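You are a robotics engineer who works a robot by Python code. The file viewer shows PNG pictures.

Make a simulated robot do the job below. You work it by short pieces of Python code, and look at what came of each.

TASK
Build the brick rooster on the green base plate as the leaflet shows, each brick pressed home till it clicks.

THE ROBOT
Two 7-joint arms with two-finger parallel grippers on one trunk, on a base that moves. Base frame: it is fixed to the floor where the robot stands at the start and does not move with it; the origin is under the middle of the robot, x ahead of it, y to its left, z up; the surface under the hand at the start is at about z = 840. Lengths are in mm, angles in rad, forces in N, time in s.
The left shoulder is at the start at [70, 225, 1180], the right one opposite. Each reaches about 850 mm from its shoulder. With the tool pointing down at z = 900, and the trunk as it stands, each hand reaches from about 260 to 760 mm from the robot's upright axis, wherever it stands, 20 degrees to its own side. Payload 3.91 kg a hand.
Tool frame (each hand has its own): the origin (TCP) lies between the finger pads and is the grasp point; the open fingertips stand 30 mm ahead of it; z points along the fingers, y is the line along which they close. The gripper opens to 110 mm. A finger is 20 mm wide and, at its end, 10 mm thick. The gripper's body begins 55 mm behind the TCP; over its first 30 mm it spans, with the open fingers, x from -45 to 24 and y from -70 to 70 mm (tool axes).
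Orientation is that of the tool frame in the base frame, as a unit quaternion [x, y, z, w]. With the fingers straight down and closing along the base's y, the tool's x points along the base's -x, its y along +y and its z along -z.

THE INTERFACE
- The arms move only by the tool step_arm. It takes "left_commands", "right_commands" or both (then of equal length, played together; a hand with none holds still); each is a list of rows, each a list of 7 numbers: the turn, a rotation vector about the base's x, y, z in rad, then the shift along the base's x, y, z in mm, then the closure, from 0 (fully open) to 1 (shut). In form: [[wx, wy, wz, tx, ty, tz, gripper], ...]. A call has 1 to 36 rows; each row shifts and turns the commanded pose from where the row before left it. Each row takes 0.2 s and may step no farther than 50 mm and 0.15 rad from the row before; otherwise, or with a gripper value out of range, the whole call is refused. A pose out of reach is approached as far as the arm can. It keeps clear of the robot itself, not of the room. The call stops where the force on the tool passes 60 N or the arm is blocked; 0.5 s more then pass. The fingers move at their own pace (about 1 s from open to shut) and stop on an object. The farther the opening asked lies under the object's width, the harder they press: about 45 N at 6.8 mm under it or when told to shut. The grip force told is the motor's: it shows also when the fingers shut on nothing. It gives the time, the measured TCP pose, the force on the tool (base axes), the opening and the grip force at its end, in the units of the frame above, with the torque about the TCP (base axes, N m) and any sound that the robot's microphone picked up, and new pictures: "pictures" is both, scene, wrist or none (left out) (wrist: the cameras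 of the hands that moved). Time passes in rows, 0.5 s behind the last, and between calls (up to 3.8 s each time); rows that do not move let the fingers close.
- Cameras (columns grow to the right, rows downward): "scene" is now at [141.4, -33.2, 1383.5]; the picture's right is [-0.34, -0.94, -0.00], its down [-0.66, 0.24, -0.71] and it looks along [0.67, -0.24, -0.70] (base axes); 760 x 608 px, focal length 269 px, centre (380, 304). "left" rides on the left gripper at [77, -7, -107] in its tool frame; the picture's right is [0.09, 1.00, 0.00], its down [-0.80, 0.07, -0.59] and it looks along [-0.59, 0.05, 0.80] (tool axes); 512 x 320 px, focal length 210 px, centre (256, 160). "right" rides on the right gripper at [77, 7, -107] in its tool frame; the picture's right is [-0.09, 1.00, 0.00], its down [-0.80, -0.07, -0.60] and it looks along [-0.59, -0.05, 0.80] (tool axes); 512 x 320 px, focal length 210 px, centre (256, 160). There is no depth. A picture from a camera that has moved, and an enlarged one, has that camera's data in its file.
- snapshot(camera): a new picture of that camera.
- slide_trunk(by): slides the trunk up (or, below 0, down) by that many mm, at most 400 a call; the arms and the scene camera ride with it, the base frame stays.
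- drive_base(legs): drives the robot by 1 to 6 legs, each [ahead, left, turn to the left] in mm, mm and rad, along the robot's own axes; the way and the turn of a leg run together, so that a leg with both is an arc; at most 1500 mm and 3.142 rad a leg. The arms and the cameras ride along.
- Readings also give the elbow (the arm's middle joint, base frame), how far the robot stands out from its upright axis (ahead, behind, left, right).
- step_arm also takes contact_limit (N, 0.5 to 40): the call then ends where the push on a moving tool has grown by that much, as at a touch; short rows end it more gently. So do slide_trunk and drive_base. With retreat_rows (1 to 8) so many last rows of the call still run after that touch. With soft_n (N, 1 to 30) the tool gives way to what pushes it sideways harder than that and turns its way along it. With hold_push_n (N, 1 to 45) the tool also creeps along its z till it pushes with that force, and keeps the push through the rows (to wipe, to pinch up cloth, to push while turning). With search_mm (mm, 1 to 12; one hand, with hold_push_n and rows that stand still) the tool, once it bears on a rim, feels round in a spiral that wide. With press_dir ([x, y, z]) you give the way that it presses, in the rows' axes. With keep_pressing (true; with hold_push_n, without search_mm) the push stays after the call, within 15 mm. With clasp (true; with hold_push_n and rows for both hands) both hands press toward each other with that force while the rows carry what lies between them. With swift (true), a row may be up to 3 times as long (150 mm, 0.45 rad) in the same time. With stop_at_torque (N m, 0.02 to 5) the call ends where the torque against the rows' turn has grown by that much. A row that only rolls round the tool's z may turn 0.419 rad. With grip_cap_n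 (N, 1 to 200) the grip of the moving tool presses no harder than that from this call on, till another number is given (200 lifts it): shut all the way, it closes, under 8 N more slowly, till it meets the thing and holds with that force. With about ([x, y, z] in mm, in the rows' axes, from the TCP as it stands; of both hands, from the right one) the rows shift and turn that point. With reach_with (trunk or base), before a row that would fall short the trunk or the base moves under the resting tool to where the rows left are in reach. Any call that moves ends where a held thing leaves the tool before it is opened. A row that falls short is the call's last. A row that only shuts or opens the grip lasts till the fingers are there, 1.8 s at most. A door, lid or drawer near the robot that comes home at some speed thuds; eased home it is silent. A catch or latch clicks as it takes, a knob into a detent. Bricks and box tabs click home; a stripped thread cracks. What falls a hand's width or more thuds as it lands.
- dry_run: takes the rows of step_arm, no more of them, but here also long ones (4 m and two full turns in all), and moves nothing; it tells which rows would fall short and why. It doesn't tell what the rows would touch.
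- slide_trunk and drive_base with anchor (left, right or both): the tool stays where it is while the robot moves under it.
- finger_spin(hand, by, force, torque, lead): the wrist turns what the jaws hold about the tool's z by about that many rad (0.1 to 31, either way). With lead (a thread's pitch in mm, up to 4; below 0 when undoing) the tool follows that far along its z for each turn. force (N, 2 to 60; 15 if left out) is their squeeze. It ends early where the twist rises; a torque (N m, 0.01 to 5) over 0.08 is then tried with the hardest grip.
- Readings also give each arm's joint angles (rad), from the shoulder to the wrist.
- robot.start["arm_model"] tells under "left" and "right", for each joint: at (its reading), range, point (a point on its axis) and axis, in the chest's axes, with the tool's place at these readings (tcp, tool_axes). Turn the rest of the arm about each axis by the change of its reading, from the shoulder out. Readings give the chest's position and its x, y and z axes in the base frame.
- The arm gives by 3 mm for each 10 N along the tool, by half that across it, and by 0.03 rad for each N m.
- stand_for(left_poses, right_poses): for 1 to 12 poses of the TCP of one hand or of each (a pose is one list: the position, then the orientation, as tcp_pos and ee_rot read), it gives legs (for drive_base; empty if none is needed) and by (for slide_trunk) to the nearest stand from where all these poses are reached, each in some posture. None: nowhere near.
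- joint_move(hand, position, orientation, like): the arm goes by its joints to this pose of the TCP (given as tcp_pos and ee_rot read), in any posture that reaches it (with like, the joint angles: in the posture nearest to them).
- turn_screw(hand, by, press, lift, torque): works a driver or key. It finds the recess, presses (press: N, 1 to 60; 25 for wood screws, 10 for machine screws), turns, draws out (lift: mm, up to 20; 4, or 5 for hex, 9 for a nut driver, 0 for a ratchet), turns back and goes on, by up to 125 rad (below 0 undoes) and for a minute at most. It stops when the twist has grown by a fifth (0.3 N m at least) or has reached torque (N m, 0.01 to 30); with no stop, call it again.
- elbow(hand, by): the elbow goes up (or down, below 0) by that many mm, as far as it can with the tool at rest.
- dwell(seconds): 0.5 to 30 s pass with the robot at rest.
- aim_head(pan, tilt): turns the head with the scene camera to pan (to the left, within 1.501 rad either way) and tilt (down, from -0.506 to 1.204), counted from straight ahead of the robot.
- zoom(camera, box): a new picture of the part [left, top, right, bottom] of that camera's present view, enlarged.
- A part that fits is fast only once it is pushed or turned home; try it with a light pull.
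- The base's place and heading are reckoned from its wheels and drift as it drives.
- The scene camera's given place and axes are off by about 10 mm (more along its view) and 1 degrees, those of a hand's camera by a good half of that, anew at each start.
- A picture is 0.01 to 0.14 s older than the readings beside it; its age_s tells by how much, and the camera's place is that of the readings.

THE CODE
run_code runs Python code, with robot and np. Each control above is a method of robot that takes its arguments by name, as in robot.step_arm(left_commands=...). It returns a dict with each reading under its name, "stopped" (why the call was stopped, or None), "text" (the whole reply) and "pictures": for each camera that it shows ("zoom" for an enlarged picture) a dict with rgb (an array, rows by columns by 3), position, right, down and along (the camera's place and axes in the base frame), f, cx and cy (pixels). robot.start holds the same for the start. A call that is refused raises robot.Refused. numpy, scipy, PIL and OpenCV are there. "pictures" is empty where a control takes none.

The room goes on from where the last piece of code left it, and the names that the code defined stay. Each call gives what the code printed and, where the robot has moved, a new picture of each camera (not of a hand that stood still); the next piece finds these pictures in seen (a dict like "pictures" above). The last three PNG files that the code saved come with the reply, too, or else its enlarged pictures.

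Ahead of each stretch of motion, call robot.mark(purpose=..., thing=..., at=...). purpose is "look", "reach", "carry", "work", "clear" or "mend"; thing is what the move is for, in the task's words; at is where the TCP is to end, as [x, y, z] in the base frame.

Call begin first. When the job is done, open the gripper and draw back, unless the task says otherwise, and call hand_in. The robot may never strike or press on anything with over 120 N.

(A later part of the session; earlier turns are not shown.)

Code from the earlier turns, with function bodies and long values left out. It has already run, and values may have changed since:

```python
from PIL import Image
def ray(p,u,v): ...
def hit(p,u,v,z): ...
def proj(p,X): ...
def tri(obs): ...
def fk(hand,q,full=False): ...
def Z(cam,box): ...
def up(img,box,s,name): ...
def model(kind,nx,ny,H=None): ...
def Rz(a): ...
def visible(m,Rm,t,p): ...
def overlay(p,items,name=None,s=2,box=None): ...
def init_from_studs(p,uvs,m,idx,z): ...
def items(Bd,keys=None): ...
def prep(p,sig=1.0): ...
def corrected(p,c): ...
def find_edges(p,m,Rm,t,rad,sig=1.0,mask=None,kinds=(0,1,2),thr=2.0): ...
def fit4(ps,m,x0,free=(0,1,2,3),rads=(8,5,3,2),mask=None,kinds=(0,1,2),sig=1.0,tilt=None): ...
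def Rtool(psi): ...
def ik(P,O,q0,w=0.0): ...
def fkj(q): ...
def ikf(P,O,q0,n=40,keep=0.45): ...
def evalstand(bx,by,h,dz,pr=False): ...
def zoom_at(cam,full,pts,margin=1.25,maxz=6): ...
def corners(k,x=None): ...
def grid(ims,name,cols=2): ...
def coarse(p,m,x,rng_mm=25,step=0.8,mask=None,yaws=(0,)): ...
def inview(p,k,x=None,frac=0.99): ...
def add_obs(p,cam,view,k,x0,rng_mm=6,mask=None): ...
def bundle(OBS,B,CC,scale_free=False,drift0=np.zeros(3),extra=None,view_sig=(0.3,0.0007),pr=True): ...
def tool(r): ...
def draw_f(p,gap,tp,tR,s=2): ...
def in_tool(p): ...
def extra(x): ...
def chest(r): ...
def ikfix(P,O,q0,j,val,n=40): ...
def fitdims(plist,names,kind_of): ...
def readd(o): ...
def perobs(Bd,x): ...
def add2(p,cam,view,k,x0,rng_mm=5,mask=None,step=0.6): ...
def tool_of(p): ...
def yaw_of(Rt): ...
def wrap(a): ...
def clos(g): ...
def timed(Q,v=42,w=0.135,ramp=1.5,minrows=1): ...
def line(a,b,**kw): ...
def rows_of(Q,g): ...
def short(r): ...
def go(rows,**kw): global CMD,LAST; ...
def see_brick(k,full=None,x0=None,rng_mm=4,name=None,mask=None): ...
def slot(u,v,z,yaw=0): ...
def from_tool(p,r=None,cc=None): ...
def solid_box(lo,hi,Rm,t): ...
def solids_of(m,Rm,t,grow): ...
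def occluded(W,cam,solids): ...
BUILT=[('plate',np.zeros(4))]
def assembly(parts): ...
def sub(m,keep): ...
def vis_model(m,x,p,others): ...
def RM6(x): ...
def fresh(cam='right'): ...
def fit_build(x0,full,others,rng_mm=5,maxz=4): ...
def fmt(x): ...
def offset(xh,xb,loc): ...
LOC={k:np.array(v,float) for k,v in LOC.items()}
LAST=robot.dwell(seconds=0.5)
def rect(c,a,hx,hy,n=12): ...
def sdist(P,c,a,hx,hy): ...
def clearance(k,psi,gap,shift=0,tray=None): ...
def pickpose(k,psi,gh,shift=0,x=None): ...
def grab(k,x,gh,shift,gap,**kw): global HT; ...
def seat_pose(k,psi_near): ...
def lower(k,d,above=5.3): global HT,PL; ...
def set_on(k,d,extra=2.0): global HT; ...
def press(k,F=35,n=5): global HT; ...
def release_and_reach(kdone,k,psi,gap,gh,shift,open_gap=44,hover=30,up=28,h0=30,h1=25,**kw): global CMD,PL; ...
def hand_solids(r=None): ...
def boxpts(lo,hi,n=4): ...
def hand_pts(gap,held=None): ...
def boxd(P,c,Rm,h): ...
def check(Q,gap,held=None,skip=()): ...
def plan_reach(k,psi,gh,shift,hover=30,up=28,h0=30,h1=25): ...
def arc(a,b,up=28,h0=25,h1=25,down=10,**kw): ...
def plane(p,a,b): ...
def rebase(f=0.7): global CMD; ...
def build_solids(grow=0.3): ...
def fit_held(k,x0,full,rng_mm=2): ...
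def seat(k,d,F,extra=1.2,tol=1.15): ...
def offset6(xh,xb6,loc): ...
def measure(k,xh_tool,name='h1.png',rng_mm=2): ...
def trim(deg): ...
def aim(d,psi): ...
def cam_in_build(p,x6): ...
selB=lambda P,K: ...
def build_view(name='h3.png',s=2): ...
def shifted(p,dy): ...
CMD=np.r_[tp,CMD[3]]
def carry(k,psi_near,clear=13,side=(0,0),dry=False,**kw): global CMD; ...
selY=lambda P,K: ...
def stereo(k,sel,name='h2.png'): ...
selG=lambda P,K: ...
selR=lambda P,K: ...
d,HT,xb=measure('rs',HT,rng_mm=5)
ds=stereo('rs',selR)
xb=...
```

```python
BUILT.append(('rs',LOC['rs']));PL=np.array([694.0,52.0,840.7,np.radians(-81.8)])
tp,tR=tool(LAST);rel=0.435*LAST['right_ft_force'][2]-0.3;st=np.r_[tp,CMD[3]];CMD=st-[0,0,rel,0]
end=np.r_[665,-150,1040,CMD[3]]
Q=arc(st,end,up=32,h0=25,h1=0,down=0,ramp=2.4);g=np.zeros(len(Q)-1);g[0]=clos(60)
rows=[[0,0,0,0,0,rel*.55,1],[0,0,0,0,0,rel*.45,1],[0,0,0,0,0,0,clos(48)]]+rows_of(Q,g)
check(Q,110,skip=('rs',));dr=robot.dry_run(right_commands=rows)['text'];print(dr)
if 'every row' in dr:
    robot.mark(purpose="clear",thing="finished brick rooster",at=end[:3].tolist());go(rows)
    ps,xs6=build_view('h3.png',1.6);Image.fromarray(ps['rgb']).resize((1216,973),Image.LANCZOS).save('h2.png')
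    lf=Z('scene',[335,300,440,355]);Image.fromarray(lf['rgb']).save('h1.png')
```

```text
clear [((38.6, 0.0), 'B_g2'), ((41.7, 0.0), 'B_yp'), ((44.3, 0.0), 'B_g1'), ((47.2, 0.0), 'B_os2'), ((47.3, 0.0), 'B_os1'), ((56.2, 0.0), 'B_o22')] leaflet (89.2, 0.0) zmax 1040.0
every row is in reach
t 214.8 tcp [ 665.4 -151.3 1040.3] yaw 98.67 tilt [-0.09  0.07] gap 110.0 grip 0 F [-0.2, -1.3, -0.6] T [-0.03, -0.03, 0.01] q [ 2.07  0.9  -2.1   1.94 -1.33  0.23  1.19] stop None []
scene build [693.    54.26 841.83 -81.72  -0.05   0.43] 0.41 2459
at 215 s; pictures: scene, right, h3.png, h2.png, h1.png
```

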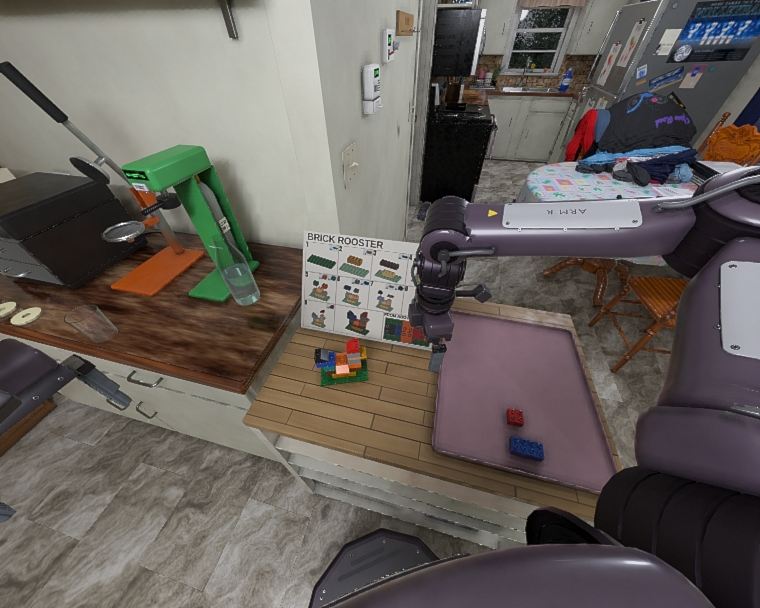

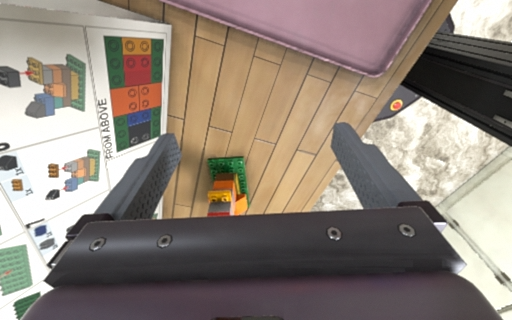

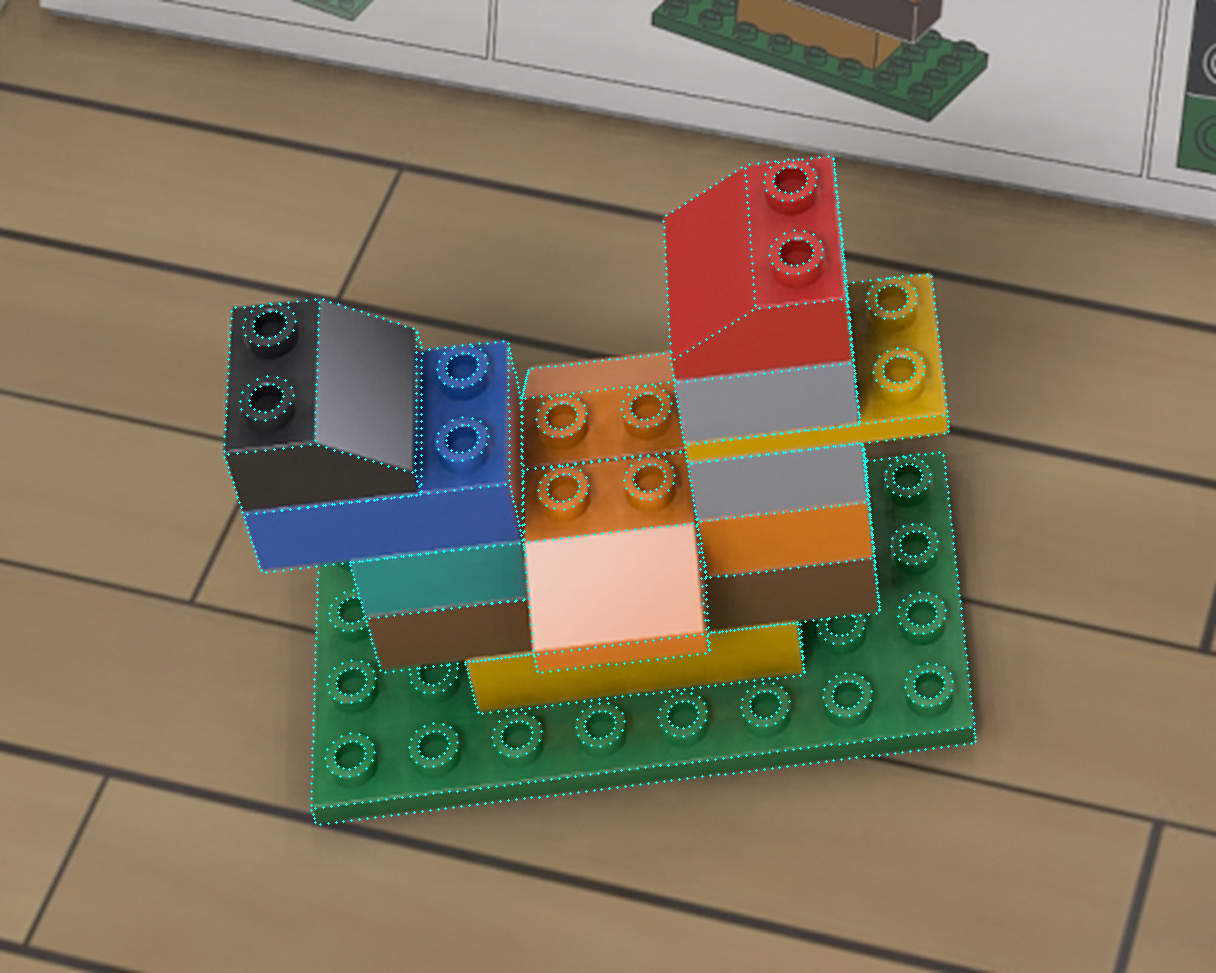

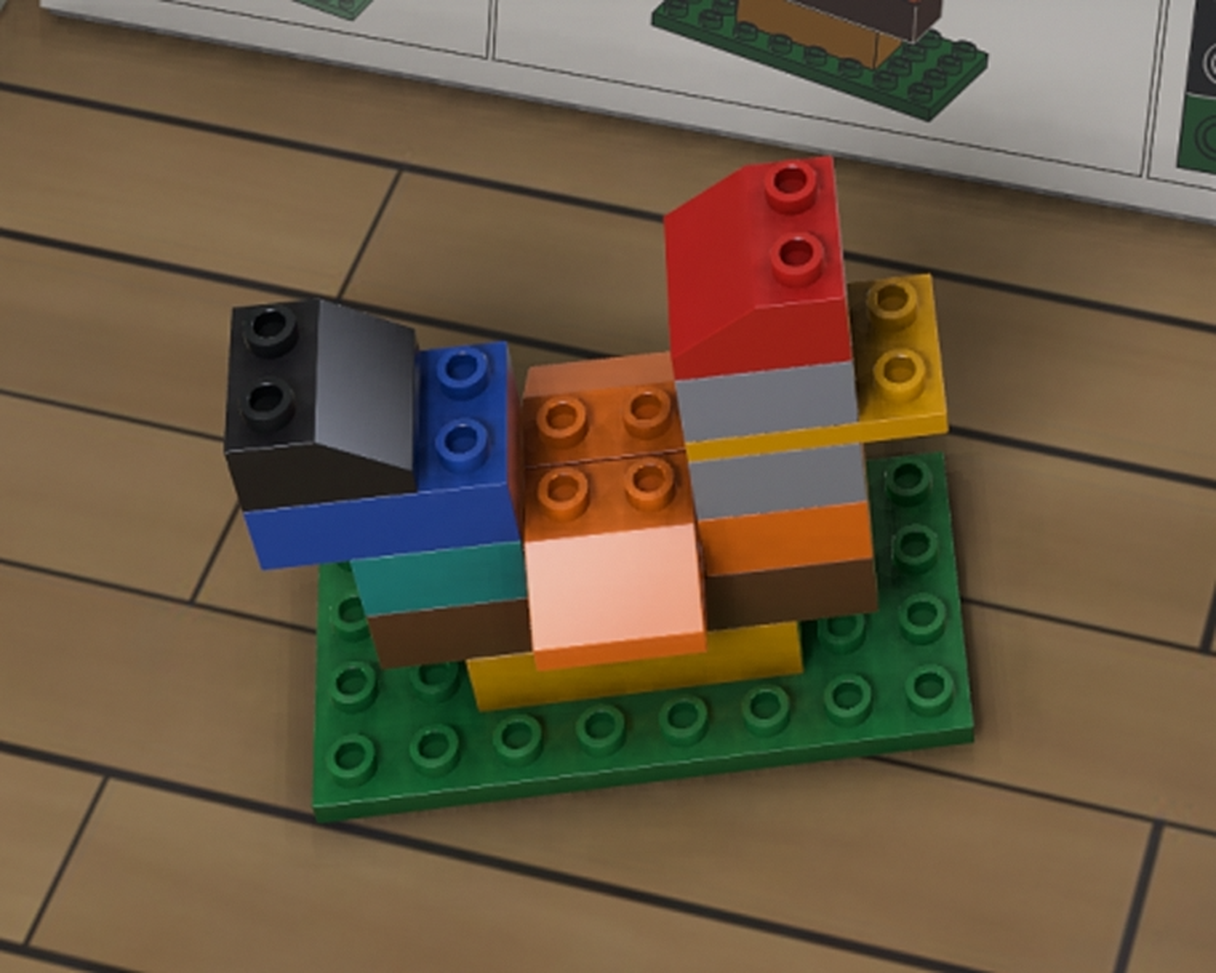

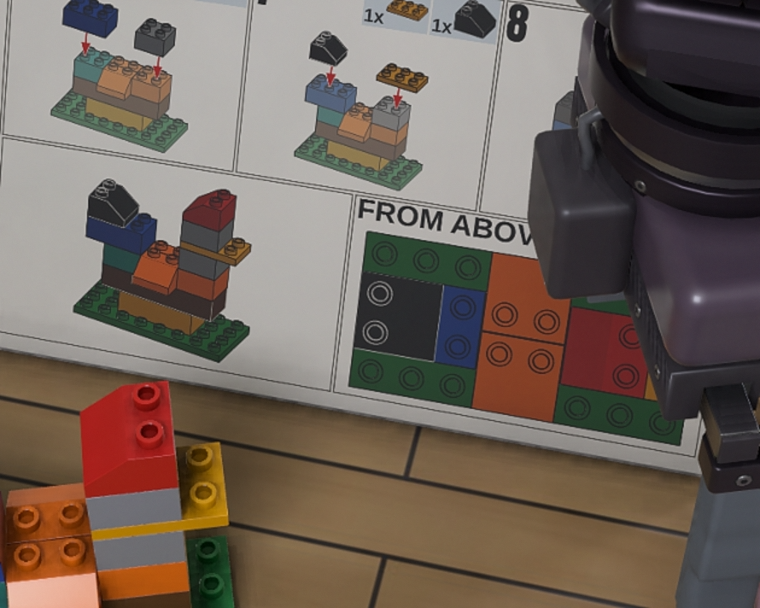

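Request:
hand_in()

```text
Handed in.
```

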